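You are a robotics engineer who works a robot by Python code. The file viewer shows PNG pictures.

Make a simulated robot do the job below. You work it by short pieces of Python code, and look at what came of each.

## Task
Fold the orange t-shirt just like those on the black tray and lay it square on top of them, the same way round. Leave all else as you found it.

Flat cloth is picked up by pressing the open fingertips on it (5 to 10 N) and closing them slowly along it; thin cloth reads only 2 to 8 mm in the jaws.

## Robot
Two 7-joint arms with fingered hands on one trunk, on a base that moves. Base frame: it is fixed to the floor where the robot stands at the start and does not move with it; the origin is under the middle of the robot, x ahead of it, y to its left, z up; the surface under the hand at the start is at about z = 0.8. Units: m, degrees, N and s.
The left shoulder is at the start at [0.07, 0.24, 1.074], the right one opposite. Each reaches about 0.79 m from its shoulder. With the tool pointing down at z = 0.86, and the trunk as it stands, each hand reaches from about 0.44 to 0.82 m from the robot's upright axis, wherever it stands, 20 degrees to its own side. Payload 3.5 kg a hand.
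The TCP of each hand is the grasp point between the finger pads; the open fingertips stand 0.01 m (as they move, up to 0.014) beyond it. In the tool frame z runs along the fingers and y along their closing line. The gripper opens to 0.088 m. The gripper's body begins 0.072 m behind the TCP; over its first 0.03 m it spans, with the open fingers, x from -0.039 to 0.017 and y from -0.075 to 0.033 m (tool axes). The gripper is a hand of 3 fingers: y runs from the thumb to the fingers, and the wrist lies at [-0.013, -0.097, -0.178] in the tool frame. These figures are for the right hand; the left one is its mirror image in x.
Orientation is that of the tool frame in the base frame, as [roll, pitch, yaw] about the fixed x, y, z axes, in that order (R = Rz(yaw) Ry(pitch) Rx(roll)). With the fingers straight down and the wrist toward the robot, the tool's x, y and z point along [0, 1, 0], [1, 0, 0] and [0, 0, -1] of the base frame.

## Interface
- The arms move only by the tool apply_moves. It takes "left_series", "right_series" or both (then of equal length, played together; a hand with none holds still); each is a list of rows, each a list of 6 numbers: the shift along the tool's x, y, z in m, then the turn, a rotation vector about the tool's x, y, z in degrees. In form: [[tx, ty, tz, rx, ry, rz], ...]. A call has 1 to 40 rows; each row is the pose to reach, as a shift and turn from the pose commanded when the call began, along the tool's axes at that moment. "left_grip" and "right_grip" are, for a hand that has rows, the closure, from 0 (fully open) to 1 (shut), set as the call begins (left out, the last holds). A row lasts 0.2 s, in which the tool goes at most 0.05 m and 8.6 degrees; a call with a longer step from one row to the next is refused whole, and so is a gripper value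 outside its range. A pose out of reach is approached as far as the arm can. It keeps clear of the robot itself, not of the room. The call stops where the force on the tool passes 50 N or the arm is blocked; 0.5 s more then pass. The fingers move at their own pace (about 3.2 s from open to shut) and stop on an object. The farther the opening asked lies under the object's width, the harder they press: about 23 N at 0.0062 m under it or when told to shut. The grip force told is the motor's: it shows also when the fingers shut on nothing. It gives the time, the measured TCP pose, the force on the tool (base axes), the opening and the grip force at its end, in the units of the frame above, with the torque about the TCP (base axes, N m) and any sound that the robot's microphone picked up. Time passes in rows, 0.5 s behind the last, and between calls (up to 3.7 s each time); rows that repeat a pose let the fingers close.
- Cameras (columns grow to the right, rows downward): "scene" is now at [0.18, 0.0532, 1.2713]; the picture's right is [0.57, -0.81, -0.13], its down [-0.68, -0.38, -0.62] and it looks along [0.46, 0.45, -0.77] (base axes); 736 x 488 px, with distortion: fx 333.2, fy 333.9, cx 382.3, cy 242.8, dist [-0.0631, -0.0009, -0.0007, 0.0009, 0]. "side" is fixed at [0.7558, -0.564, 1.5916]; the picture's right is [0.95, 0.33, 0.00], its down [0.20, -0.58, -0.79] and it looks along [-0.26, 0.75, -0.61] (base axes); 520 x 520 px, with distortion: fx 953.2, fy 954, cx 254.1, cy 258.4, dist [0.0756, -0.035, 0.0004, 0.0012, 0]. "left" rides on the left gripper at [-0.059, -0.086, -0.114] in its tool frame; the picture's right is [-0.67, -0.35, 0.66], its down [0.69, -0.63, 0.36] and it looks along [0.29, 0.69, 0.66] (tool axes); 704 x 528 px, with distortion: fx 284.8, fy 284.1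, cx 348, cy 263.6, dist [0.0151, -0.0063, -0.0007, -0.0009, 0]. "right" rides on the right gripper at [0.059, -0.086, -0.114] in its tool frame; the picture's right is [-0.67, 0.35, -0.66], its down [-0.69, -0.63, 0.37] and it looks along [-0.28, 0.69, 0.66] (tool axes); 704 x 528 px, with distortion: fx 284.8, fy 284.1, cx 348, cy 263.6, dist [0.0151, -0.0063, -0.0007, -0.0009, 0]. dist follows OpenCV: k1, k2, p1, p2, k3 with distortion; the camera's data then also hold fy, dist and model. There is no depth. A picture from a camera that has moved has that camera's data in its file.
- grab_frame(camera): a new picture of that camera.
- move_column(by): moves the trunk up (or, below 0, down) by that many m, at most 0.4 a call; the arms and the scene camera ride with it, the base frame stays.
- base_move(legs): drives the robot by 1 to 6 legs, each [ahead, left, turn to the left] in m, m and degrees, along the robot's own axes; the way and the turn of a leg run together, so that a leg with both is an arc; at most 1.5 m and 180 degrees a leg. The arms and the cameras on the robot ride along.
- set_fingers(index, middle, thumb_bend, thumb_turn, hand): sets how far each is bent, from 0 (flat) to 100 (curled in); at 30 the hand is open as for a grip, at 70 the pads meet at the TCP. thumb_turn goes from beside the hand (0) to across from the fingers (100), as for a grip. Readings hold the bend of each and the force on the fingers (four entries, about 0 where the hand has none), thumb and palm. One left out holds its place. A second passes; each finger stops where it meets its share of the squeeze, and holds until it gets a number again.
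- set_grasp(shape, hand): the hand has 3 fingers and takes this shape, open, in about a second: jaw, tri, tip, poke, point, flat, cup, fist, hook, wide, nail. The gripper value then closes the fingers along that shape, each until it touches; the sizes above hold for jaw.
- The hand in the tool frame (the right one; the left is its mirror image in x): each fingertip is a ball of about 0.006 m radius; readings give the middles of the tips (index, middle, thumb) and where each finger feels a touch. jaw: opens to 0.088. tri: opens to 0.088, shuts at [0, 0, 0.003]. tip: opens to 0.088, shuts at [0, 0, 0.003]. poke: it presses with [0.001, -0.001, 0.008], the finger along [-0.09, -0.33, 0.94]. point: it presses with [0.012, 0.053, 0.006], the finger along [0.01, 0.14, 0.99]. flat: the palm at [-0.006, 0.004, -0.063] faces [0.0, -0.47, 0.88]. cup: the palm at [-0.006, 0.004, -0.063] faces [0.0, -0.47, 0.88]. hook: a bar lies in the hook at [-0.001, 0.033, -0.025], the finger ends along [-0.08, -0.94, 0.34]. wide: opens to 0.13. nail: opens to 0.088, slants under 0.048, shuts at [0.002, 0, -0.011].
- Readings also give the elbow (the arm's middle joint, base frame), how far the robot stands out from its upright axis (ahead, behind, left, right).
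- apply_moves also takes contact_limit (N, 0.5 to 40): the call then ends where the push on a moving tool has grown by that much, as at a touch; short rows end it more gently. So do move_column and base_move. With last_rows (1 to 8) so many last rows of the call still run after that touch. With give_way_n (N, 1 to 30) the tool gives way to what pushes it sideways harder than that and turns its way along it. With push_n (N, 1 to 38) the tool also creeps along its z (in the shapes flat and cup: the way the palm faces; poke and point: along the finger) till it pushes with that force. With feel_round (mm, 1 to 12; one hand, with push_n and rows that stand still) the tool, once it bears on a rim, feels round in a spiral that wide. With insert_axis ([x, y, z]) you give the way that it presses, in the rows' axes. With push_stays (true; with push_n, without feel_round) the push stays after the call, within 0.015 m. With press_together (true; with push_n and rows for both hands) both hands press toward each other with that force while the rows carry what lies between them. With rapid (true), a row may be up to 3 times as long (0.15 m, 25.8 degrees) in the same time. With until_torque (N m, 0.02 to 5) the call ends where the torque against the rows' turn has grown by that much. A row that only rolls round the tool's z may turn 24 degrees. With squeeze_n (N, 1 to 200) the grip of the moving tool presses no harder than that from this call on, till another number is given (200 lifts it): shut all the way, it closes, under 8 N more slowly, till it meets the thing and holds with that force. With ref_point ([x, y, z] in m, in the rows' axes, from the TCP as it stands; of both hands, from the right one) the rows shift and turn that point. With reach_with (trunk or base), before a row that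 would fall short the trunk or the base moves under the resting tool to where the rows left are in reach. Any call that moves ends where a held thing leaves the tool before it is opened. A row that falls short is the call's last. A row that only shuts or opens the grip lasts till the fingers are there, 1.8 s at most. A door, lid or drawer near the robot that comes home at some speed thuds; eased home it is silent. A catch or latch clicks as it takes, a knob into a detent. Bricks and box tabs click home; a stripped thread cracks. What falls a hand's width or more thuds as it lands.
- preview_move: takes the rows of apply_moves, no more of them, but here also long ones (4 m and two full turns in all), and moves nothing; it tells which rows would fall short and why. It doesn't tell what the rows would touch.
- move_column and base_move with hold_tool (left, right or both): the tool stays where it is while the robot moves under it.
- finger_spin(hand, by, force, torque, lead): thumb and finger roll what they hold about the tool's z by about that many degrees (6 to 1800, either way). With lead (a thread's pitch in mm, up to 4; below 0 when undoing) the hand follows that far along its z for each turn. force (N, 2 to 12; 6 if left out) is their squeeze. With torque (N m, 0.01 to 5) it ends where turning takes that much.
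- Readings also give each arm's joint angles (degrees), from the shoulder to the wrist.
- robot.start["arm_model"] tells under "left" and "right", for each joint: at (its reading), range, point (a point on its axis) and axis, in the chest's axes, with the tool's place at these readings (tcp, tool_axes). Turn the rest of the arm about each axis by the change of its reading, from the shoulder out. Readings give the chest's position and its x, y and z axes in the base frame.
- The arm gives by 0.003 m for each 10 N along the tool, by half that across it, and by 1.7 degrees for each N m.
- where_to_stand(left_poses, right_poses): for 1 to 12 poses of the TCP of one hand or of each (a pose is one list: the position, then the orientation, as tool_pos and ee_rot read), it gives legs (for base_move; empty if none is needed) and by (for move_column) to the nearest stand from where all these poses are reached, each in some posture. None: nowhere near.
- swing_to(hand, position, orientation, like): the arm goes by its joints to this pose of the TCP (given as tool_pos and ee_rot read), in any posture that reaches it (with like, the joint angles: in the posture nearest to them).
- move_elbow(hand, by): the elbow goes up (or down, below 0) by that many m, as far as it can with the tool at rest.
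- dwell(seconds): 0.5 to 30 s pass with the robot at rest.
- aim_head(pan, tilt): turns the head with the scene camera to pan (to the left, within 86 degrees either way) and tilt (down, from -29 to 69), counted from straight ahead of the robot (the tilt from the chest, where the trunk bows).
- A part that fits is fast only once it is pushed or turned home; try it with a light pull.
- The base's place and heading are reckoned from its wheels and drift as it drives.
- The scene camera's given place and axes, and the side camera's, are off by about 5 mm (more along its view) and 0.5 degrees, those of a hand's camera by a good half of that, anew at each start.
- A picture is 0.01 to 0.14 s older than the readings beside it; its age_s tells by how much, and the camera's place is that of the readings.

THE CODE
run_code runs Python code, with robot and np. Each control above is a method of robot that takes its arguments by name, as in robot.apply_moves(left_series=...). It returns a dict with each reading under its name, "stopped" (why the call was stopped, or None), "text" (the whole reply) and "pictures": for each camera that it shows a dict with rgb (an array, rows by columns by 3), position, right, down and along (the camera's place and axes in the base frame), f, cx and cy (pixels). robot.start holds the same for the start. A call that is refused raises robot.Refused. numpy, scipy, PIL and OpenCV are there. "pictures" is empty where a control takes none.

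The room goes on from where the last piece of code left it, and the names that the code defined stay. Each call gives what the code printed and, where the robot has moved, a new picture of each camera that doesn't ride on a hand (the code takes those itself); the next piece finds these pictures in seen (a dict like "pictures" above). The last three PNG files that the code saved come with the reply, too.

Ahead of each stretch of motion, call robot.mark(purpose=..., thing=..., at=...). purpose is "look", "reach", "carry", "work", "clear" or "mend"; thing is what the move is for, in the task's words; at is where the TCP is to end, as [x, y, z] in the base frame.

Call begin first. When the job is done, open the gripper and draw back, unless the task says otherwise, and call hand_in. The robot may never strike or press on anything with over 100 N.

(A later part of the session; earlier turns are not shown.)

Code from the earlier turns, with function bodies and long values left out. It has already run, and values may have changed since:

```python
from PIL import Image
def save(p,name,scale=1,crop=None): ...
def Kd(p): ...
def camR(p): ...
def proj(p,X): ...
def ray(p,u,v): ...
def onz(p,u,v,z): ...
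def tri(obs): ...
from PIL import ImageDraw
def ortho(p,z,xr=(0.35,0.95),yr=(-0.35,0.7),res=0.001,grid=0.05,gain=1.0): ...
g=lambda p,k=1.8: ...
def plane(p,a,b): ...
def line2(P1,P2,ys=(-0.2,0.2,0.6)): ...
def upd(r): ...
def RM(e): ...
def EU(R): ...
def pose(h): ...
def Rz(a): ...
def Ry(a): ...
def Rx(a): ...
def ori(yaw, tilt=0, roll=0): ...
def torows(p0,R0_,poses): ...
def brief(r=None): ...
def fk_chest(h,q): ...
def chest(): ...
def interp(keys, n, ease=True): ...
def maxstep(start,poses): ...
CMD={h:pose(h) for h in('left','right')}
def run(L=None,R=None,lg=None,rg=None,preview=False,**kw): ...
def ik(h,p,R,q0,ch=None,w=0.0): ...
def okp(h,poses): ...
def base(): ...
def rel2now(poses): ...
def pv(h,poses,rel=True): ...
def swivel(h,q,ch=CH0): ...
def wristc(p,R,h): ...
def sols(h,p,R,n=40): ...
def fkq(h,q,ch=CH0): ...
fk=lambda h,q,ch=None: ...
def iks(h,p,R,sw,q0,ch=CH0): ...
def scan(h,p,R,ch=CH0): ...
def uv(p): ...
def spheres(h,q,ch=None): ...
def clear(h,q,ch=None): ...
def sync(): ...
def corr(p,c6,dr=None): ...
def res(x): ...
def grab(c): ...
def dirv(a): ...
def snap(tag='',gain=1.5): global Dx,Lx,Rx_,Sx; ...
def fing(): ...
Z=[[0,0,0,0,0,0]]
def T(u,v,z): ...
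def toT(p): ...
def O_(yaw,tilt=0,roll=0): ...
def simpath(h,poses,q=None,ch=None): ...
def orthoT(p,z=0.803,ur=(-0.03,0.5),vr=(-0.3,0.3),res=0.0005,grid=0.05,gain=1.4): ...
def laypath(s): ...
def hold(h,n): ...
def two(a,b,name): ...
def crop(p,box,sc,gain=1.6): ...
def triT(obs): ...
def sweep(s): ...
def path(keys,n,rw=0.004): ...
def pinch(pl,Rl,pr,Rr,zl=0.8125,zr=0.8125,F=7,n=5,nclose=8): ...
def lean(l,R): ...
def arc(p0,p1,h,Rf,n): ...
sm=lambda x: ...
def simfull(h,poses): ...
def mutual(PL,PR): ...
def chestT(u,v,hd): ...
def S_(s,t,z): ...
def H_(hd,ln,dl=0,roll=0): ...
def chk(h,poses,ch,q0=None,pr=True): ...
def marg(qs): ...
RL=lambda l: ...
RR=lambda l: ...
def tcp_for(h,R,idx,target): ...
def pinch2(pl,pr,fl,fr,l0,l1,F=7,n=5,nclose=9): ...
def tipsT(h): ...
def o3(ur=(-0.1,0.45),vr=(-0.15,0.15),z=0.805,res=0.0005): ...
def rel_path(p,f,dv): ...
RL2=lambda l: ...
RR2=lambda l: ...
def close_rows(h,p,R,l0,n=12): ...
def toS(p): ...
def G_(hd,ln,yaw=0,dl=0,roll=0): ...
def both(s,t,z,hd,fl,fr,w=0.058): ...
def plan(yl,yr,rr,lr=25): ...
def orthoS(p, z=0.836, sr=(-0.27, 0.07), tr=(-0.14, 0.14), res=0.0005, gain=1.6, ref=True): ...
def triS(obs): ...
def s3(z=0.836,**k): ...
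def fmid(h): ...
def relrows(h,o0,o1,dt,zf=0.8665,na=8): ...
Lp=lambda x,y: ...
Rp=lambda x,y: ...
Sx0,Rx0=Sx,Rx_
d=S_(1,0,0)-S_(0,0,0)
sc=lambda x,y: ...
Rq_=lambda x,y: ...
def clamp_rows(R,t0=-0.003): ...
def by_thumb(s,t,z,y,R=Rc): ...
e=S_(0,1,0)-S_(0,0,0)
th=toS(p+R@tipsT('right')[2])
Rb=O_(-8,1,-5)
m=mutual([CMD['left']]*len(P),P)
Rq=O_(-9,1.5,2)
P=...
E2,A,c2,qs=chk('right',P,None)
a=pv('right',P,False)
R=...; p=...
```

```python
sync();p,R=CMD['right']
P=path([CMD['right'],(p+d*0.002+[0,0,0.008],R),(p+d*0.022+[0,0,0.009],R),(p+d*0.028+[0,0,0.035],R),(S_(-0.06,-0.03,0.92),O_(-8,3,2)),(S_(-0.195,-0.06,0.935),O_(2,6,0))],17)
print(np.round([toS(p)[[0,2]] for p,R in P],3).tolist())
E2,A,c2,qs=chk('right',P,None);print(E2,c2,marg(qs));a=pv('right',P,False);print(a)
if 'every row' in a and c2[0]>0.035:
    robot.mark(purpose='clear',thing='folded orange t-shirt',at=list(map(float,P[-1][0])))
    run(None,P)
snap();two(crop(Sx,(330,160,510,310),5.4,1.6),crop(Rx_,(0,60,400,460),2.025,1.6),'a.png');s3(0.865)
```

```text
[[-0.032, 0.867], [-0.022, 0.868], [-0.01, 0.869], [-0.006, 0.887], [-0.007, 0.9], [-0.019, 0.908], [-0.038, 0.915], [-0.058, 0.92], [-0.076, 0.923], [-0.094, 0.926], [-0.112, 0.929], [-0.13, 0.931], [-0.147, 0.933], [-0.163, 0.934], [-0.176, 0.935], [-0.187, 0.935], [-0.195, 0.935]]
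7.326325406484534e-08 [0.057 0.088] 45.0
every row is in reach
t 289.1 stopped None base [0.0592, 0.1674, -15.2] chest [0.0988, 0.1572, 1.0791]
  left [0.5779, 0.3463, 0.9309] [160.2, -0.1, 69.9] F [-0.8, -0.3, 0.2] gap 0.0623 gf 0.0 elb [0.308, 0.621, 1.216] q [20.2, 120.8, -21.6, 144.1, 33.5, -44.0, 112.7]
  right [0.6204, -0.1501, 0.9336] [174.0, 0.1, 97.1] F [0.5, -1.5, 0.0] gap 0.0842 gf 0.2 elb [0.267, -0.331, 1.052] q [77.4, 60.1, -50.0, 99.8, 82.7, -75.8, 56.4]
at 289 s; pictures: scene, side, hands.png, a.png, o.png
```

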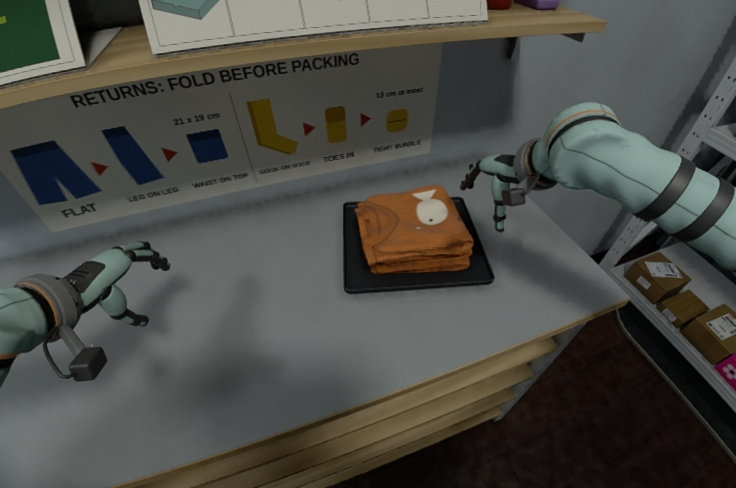

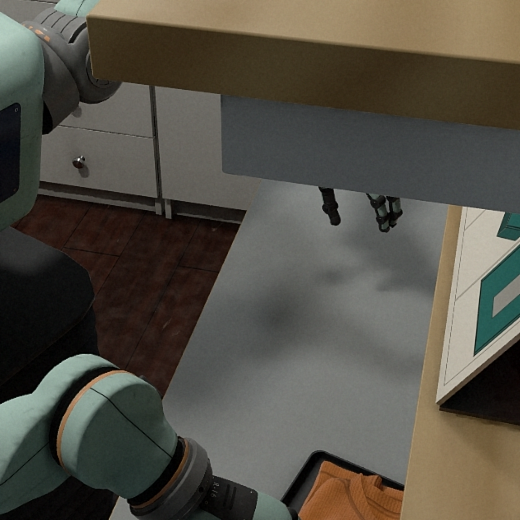

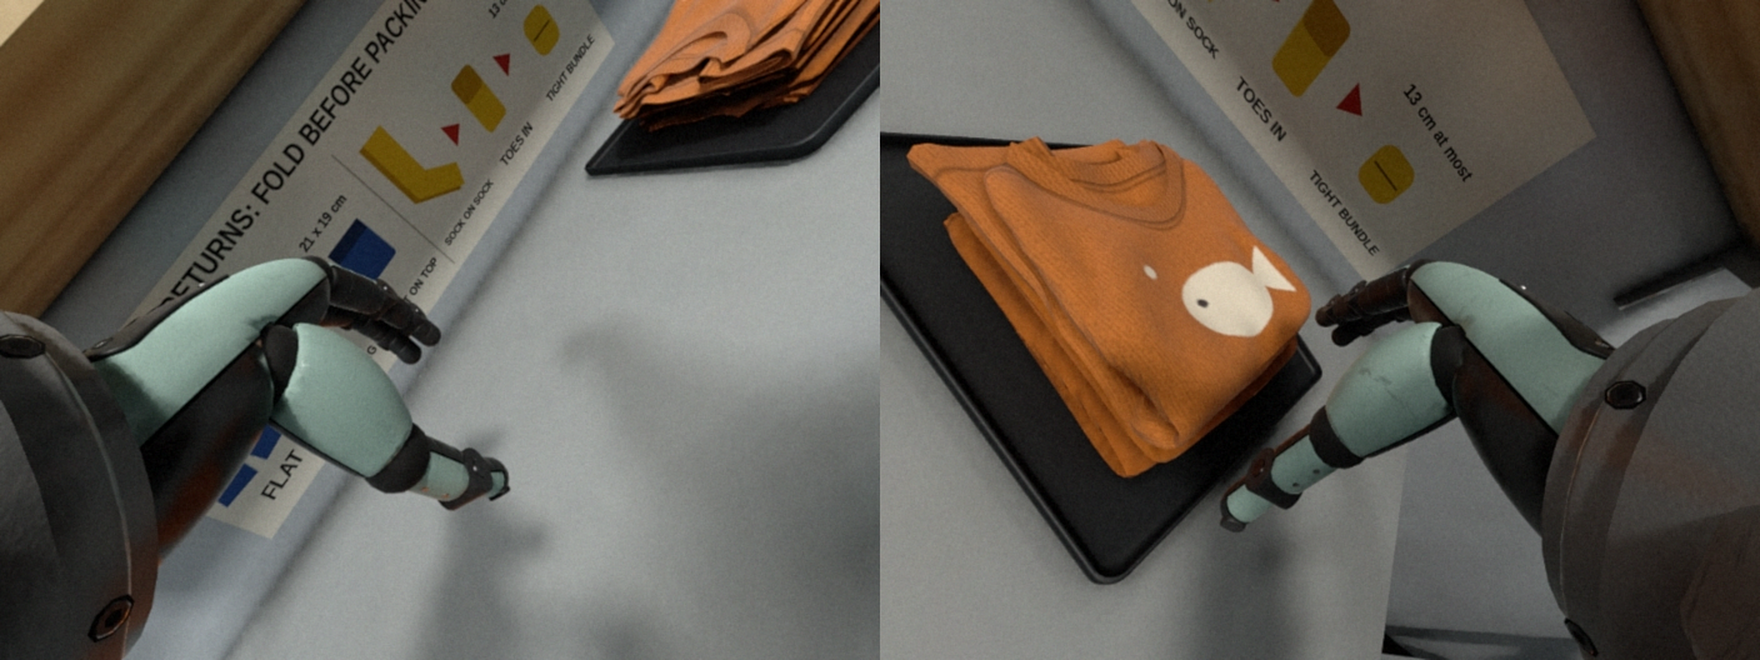

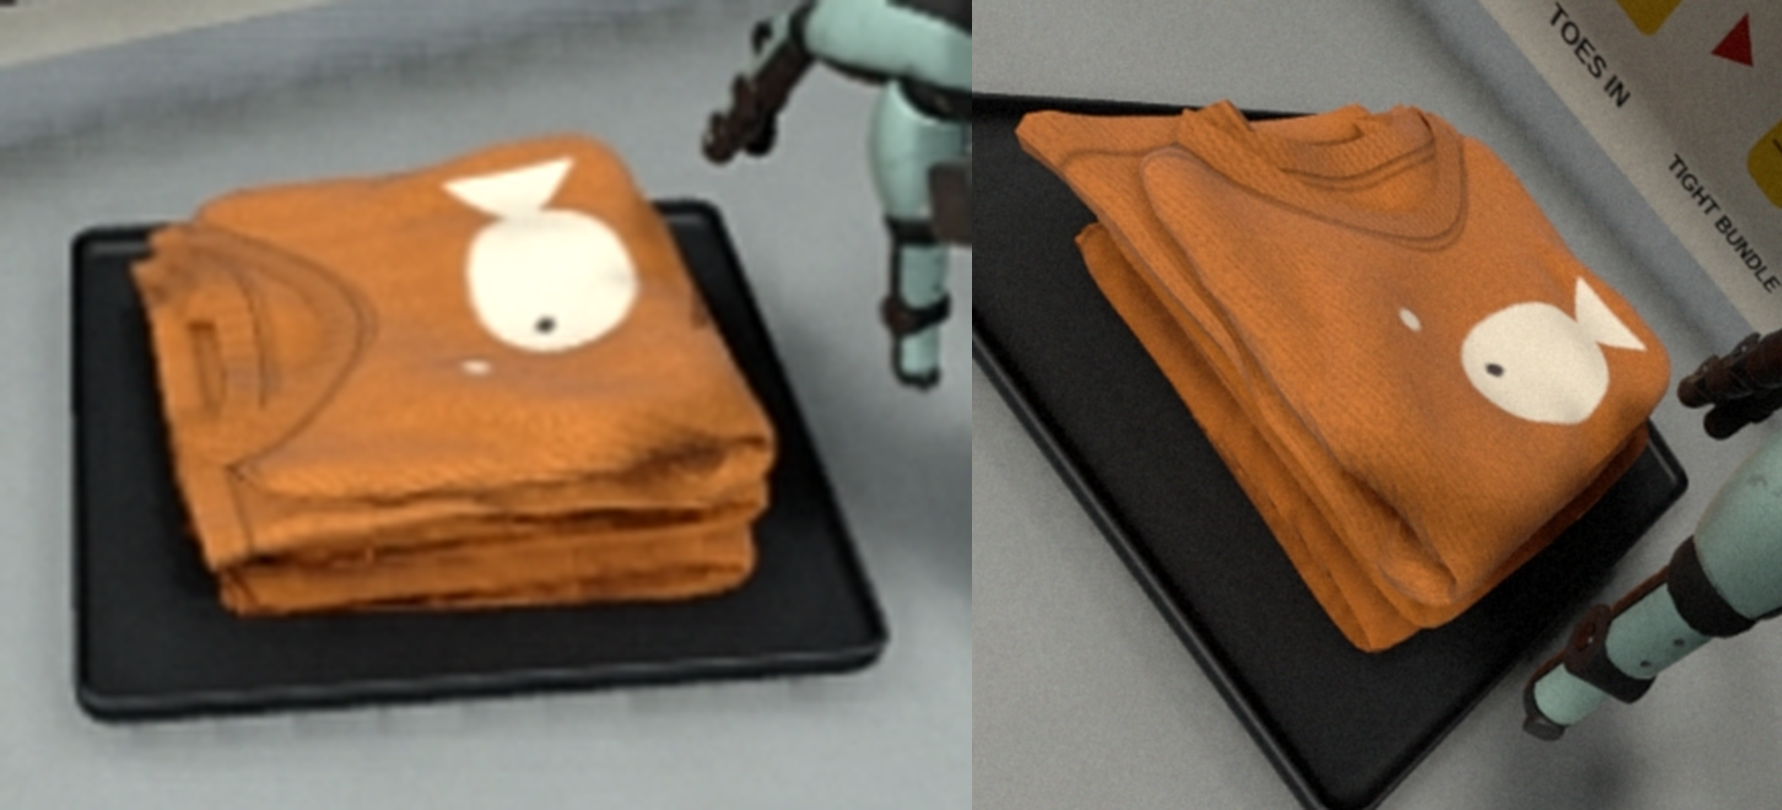

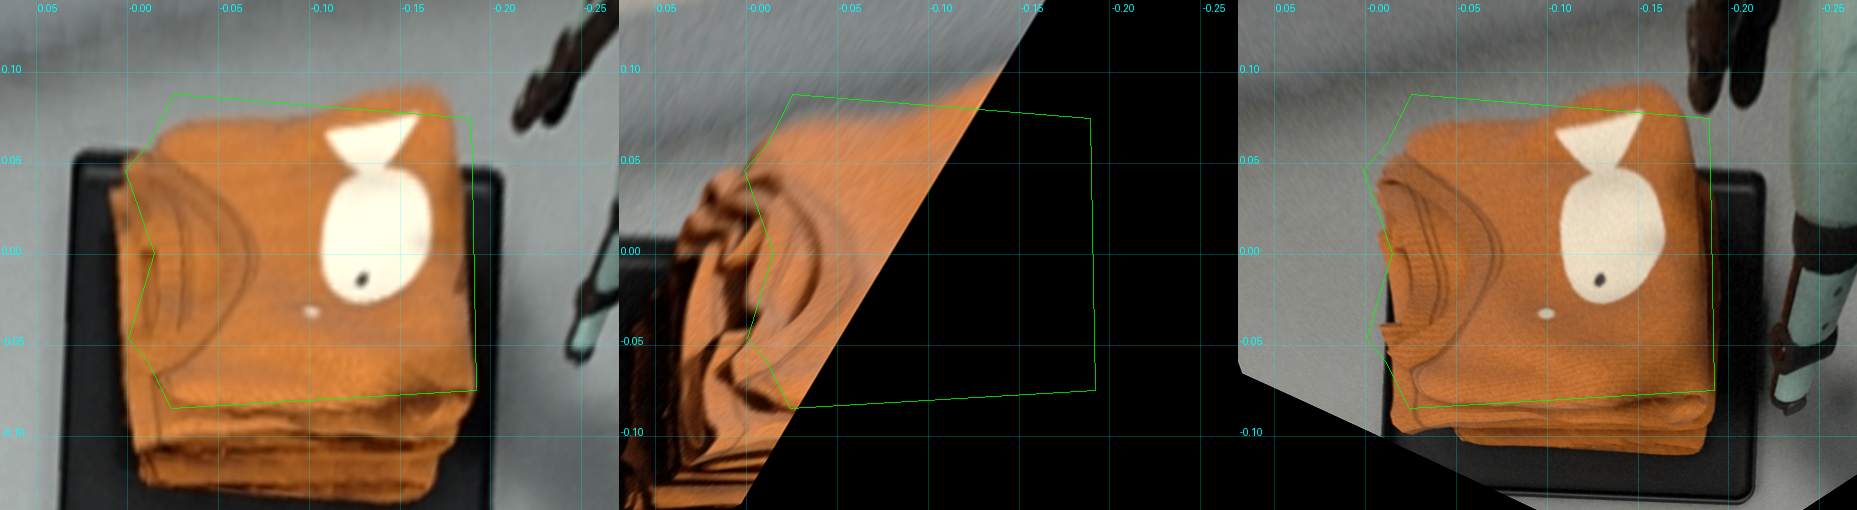

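```python
sc=lambda x,y:(Sx,330+x/5.4,160+y/5.4); Rq_=lambda x,y:(Rx_,(x-972)/2.025,60+y/2.025)
for nm,o in [('eye',[sc(545,325),Rq_(1494,370)]),('bubble',[sc(475,367),Rq_(1410,320)]),('tail fold',[sc(577,157),Rq_(1646,350)]),('tail collar',[sc(442,186),Rq_(1578,277)]),('neck low',[sc(366,318),Rq_(1440,238)]),
  ('hem near',[sc(215,567),Rq_(1018,135)]),('near shoulder',[sc(240,472),Rq_(1143,165)]),('bottom sample near fold',[sc(748,578),Rq_(1370,651)]),('bottom sample near shoulder',[sc(238,612),Rq_(1076,240)])]:
    print(nm,triS(o))
crop(Dx,(260,430,420,520),8,1.4).save('c.png')
crop(Lx,(450,0,704,160),5,1.8).save('b.png')
```

```text
eye (array([-0.1287, -0.0142,  0.8653]), array([[ 0. ,  0.1],
       [ 0.2, -0.2]]))
bubble (array([-0.1001, -0.0337,  0.8672]), array([[ 0.1,  0.1],
       [ 0.3, -0.3]]))
tail fold (array([-0.1544,  0.0541,  0.8829]), array([[-0. ,  0.3],
       [ 0.6, -0.3]]))
tail collar (array([-0.1062,  0.0589,  0.8709]), array([[-0. ,  0.1],
       [ 0.2, -0.1]]))
neck low (array([-0.0693,  0.005 ,  0.8612]), array([[-0.2, -1.2],
       [-2.1,  1.6]]))
hem near (array([-0.0065, -0.0906,  0.8463]), array([[-0.2, -0.4],
       [-1.1,  1. ]]))
near shoulder (array([-0.0196, -0.0652,  0.8542]), array([[ 1.1,  2.4],
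       [ 5.2, -5.3]]))
bottom sample near fold (array([-0.1888, -0.0875,  0.8092]), array([[-0.1, -0.1],
       [-0. ,  0.3]]))
bottom sample near shoulder (array([-0.0149, -0.0788,  0.8065]), array([[ 0.1,  0.1],
       [ 0.2, -0.2]]))
at 289 s; pictures: c.png, b.png
```

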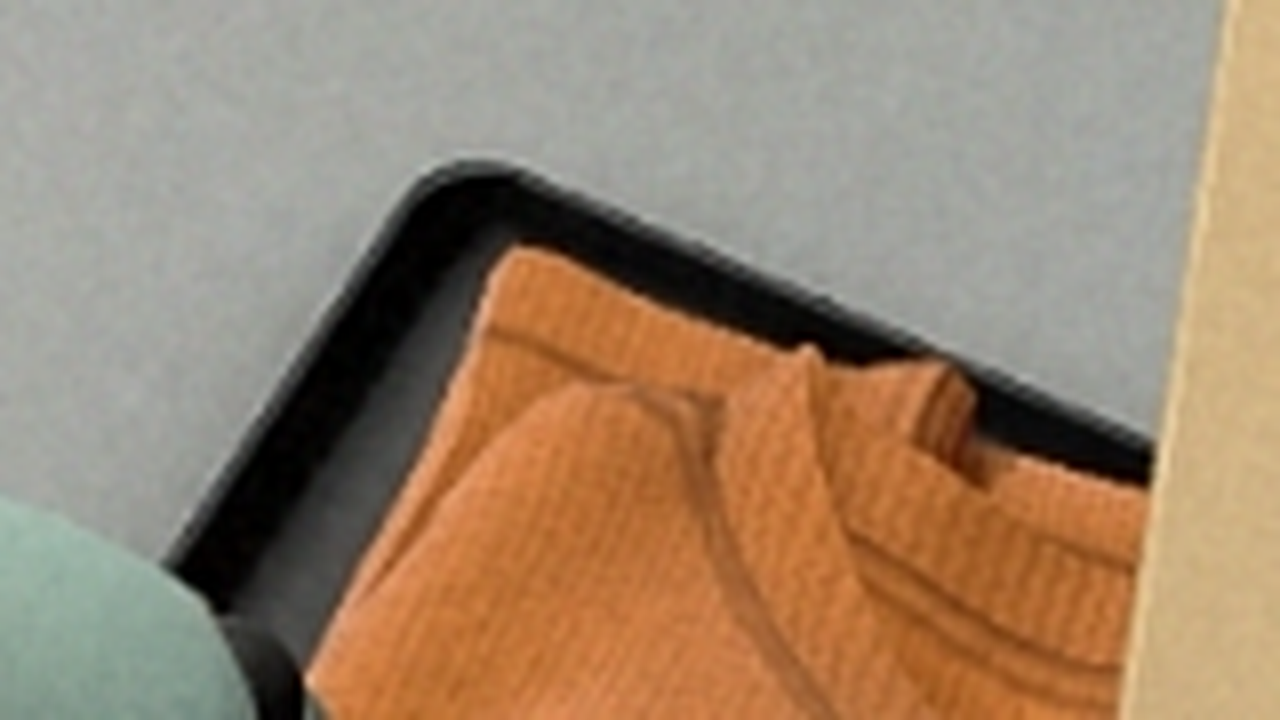

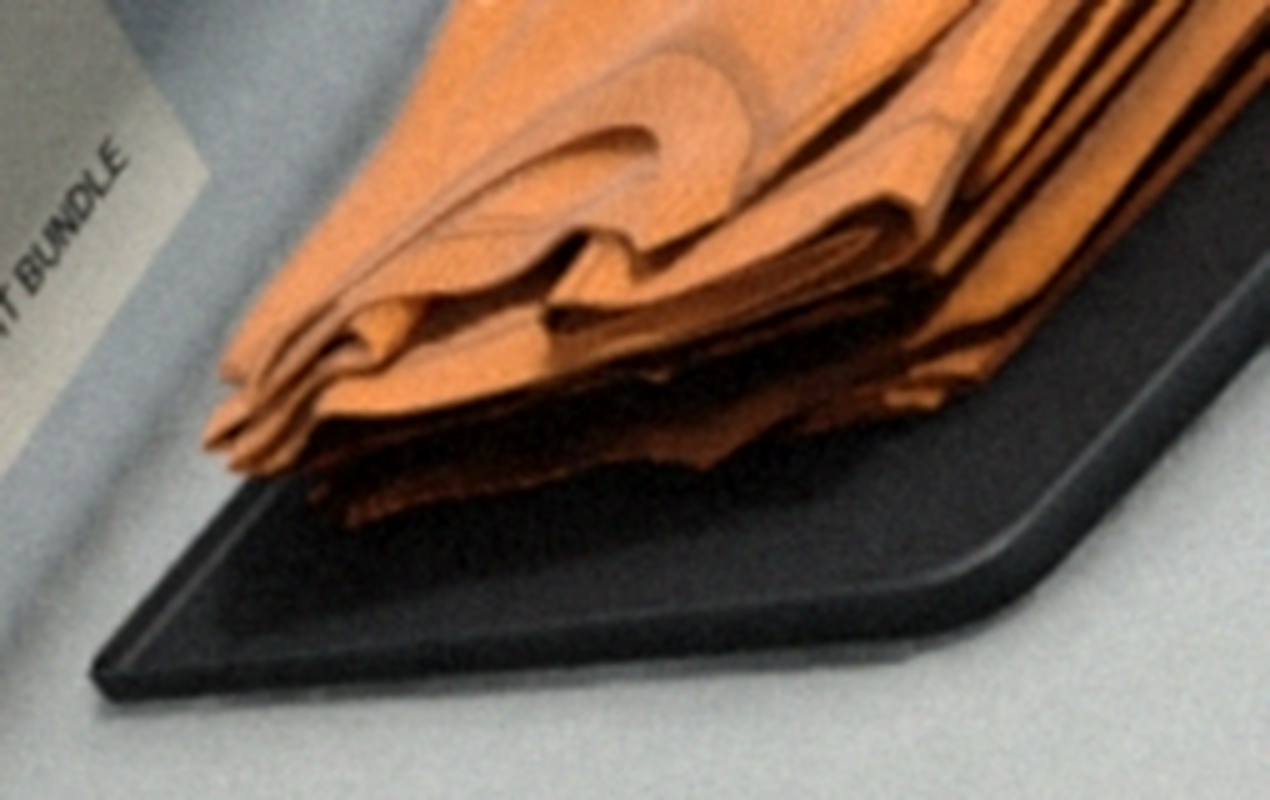

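```python
sync()
Rq=O_(-11,1.5,2)
P=path([CMD['right'],(S_(-0.16,-0.005,0.908),Rq),(S_(-0.156,0.004,0.885),Rq),(S_(-0.156,0.004,0.863),Rq)],9)
E2,A,c2,qs=chk('right',P,None);print(E2,c2,marg(qs));a=pv('right',P,False);print(a)
if 'every row' in a and c2[0]>0.035:
    robot.mark(purpose='work',thing='folded orange t-shirt (press the fold flat)',at=list(map(float,P[-1][0])))
    run(None,P,rg=0.0)
    r=upd(robot.apply_moves(right_series=Z*6,push_n=6));brief(r);sync()
    p,R=CMD['right'];print(toS(p))
    P=path([CMD['right'],(p+[0,0,0.035],R),(S_(-0.18,-0.06,0.93),O_(-3,5,0)),(S_(-0.2,-0.15,0.95),O_(2,8,0))],12)
    a=pv('right',P,False);print(a)
    if 'every row' in a:
        robot.mark(purpose='clear',thing='folded orange t-shirt',at=list(map(float,P[-1][0])))
        run(None,P)
snap();two(crop(Sx,(330,160,510,310),5.4,1.6),crop(Rx_,(0,0,400,400),2.025,1.6),'a.png');s3(0.865)
```

```text
4.06646111244878e-08 [0.082 0.084] 47.0
every row is in reach
t 291.3 stopped None base [0.0592, 0.1674, -15.2] chest [0.0987, 0.1579, 1.0792]
  left [0.5778, 0.3469, 0.9308] [160.2, -0.1, 69.9] F [-0.9, -0.1, 0.1] gap 0.0623 gf 0.0 elb [0.308, 0.621, 1.216] q [20.2, 120.7, -21.6, 144.1, 33.5, -44.0, 112.8]
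  right [0.6889, -0.1189, 0.864] [178.7, -2.2, 83.8] F [-0.8, -2.8, 4.5] gap 0.0842 gf 0.1 elb [0.33, -0.263, 1.023] q [81.1, 42.1, -56.7, 77.6, 73.2, -76.6, 66.8]
t 292.6 stopped None base [0.0592, 0.1674, -15.3] chest [0.0988, 0.1578, 1.0791]
  left [0.578, 0.3469, 0.9307] [160.2, 0.0, 69.9] F [-0.9, -0.1, 0.2] gap 0.0623 gf 0.0 elb [0.309, 0.621, 1.216] q [20.2, 120.7, -21.6, 144.1, 33.6, -44.0, 112.7]
  right [0.6892, -0.1194, 0.8627] [178.6, -2.2, 83.8] F [-1.1, -2.7, 5.4] gap 0.0842 gf 0.0 elb [0.33, -0.263, 1.0219] q [80.9, 42.1, -56.7, 77.6, 72.9, -76.4, 66.9]
[-0.1552  0.004   0.8627]
every row is in reach
t 295.5 stopped None base [0.0592, 0.1674, -15.2] chest [0.0986, 0.1573, 1.0791]
  left [0.578, 0.3464, 0.9308] [160.2, -0.1, 69.9] F [-1.4, 0.2, 0.3] gap 0.0623 gf 0.0 elb [0.309, 0.621, 1.216] q [20.1, 120.7, -21.5, 144.0, 33.7, -44.0, 112.6]
  right [0.5304, -0.1431, 0.9487] [172.3, 0.2, 97.0] F [-0.9, -3.9, 0.1] gap 0.0862 gf 0.1 elb [0.205, -0.366, 1.072] q [71.7, 73.8, -46.1, 123.1, 82.8, -77.7, 69.3]
at 296 s; pictures: scene, side, hands.png, a.png, o.png
```

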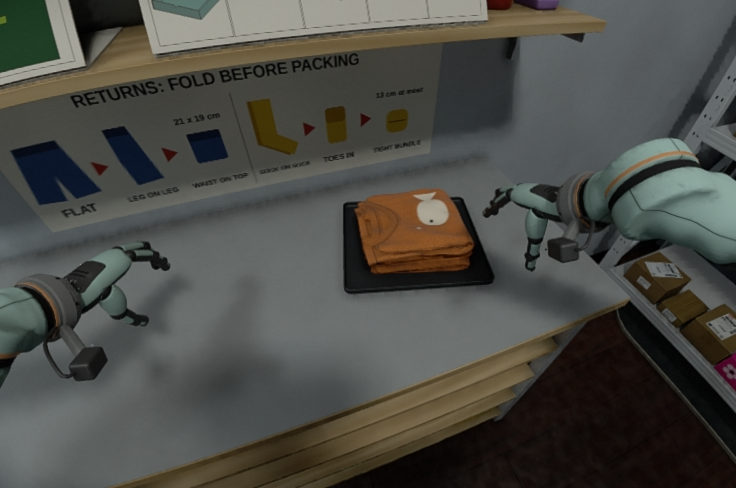

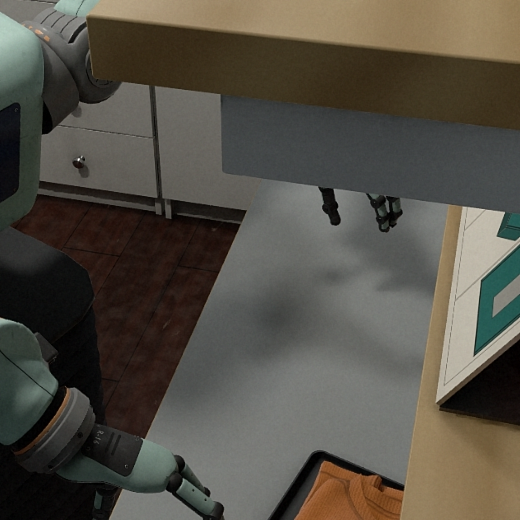

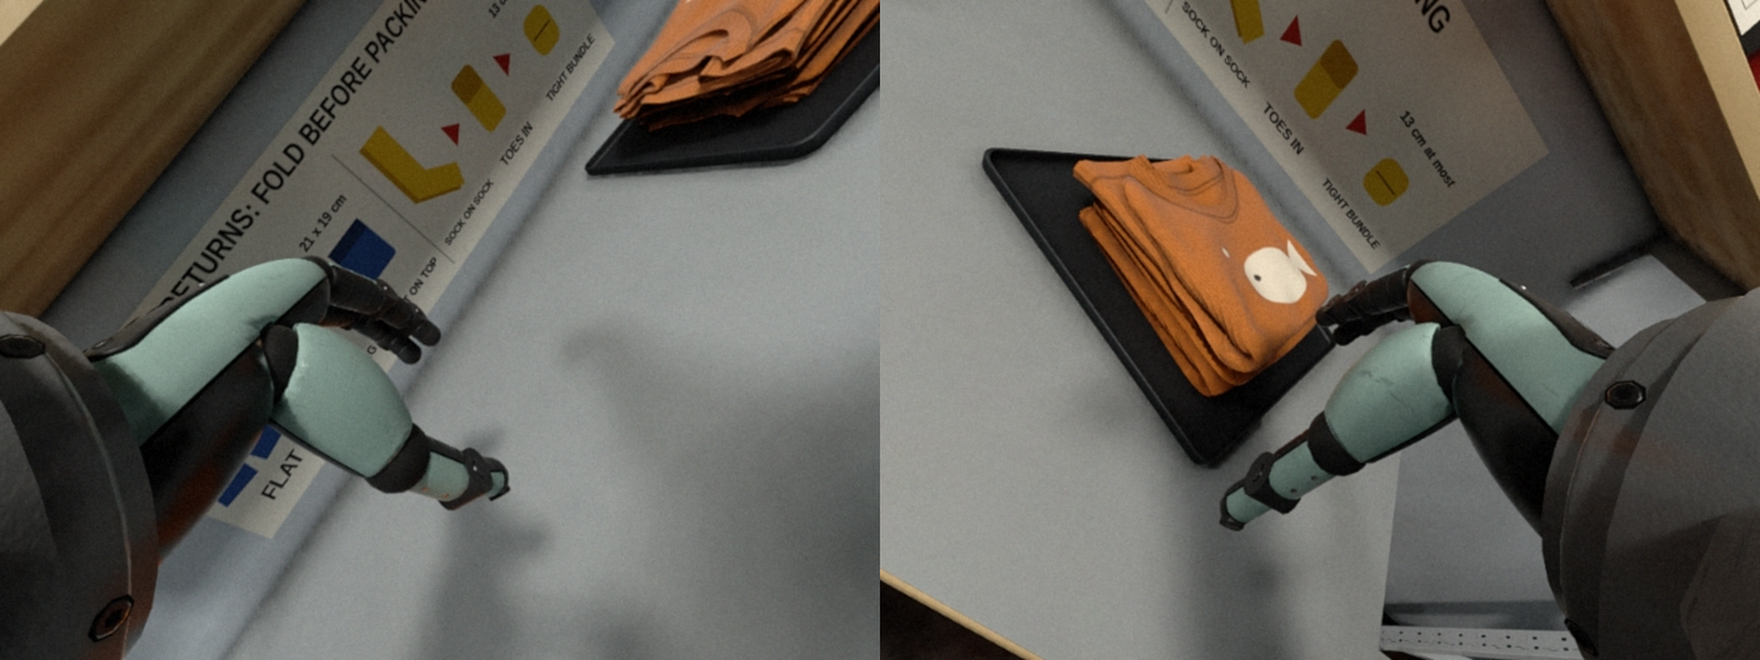

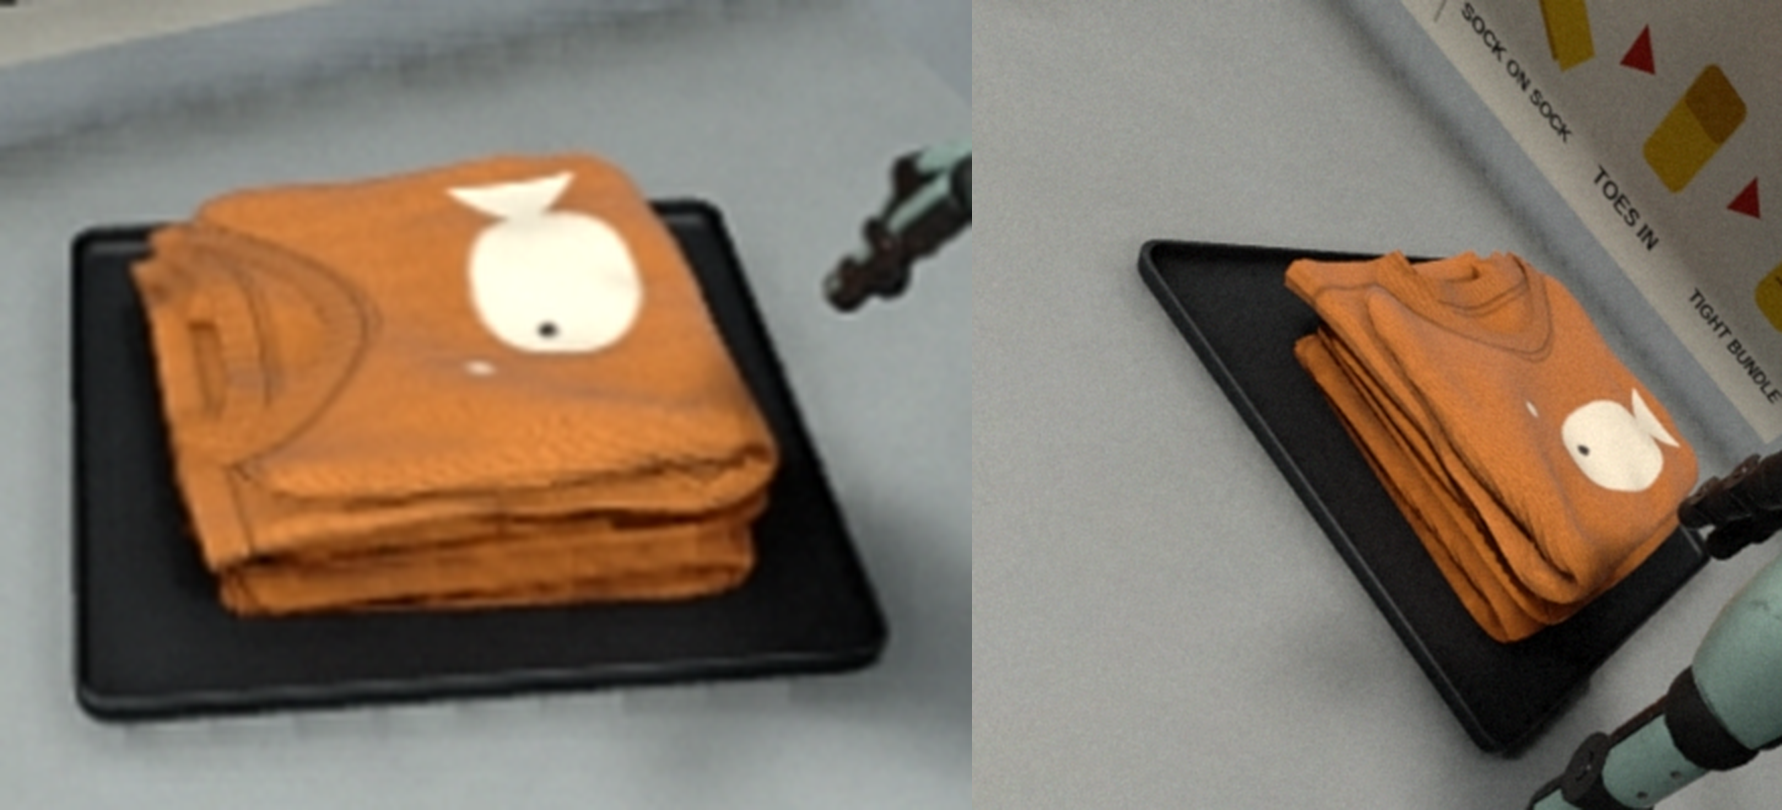

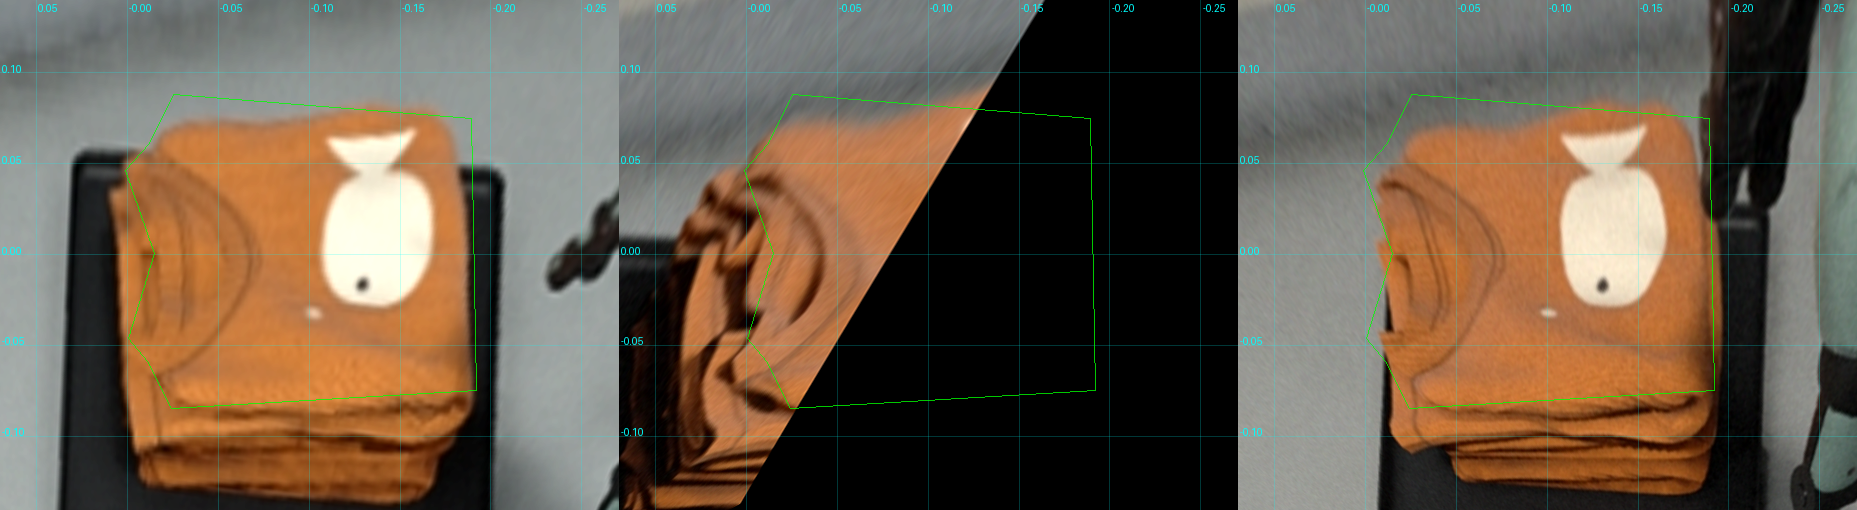

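```python
sc=lambda x,y:(Sx,330+x/5.4,160+y/5.4); Rq_=lambda x,y:(Rx_,(x-972)/2.025,y/2.025)
for nm,o in [('eye',[sc(547,330),Rq_(1583,451)]),('bubble',[sc(480,369),Rq_(1532,410)]),('tail fold',[sc(575,171),Rq_(1680,447)]),('tail collar',[sc(446,189),Rq_(1633,387)])]:
    print(nm,triS(o))
P=path([CMD['right'],(S_(-0.28,-0.2,0.975),O_(2,8,0))],6)
a=pv('right',P,False);print(a)
if 'every row' in a:
    robot.mark(purpose='clear',thing='folded orange t-shirt',at=list(map(float,P[-1][0])))
    run(None,P,rg=0.0)
snap();Image.fromarray(g(Sx,1.4).astype(np.uint8)).resize((1472,976),Image.LANCZOS).save('sc.png')
```

```text
eye (array([-0.1299, -0.0133,  0.8619]), array([[-0. ,  0.1],
       [ 0.2, -0.1]]))
bubble (array([-0.1016, -0.0344,  0.8668]), array([[-0. ,  0. ],
       [ 0.1, -0. ]]))
tail fold (array([-0.1559,  0.0594,  0.8721]), array([[-0.2,  0.4],
       [ 0.7, -0.1]]))
tail collar (array([-0.1078,  0.0594,  0.8687]), array([[-0.1,  0.2],
       [ 0.3, -0.1]]))
every row is in reach
t 297.2 stopped None base [0.0592, 0.1674, -15.2] chest [0.098, 0.1571, 1.0791]
  left [0.5778, 0.3463, 0.9309] [160.2, -0.1, 69.8] F [-1.0, -0.2, 0.0] gap 0.0623 gf 0.1 elb [0.309, 0.621, 1.216] q [20.0, 120.6, -21.4, 144.0, 33.7, -44.0, 112.5]
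  right [0.4697, -0.2151, 0.9738] [172.1, 0.0, 97.1] F [0.5, -3.4, -1.0] gap 0.0862 gf 0.0 elb [0.099, -0.384, 1.131] q [60.7, 96.7, -37.3, 128.1, 93.4, -60.7, 53.4]
at 297 s; pictures: scene, side, hands.png, sc.png
```

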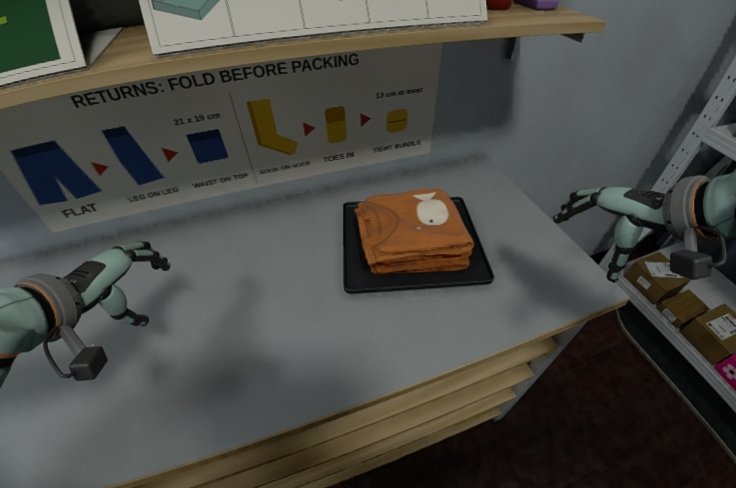

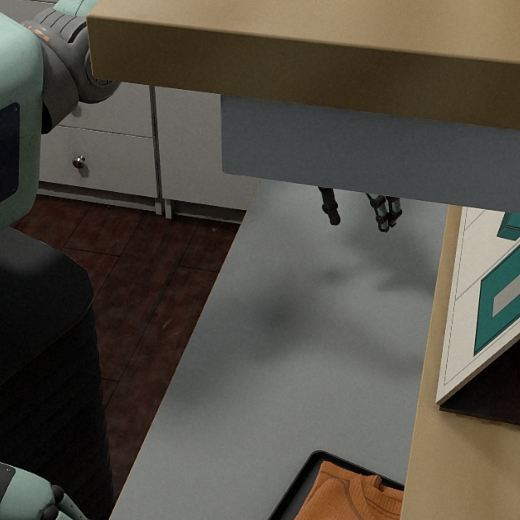

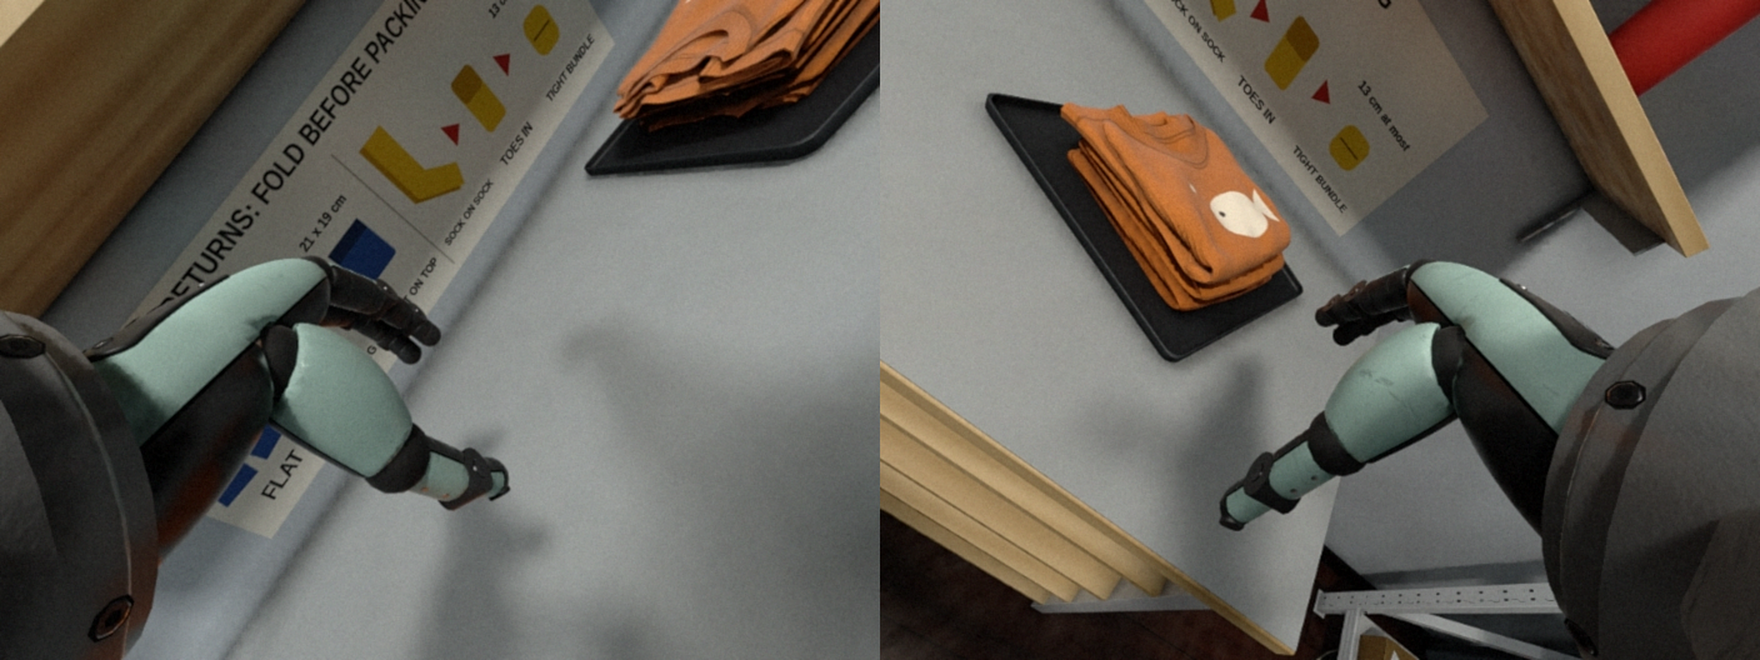

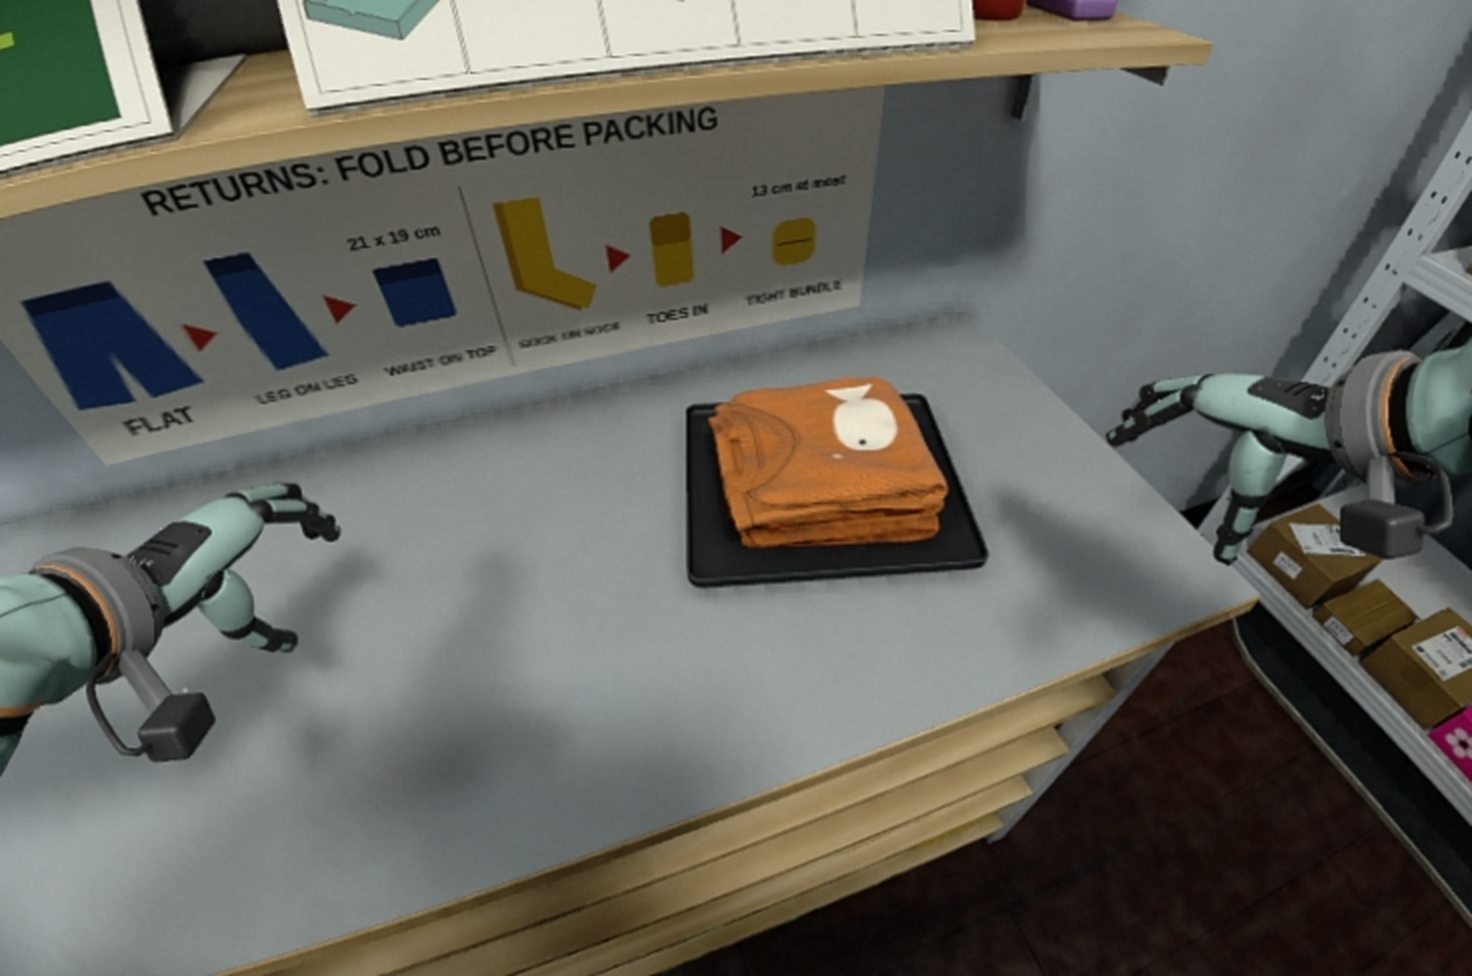

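Request:
hand_in()

```text
Handed in.
```

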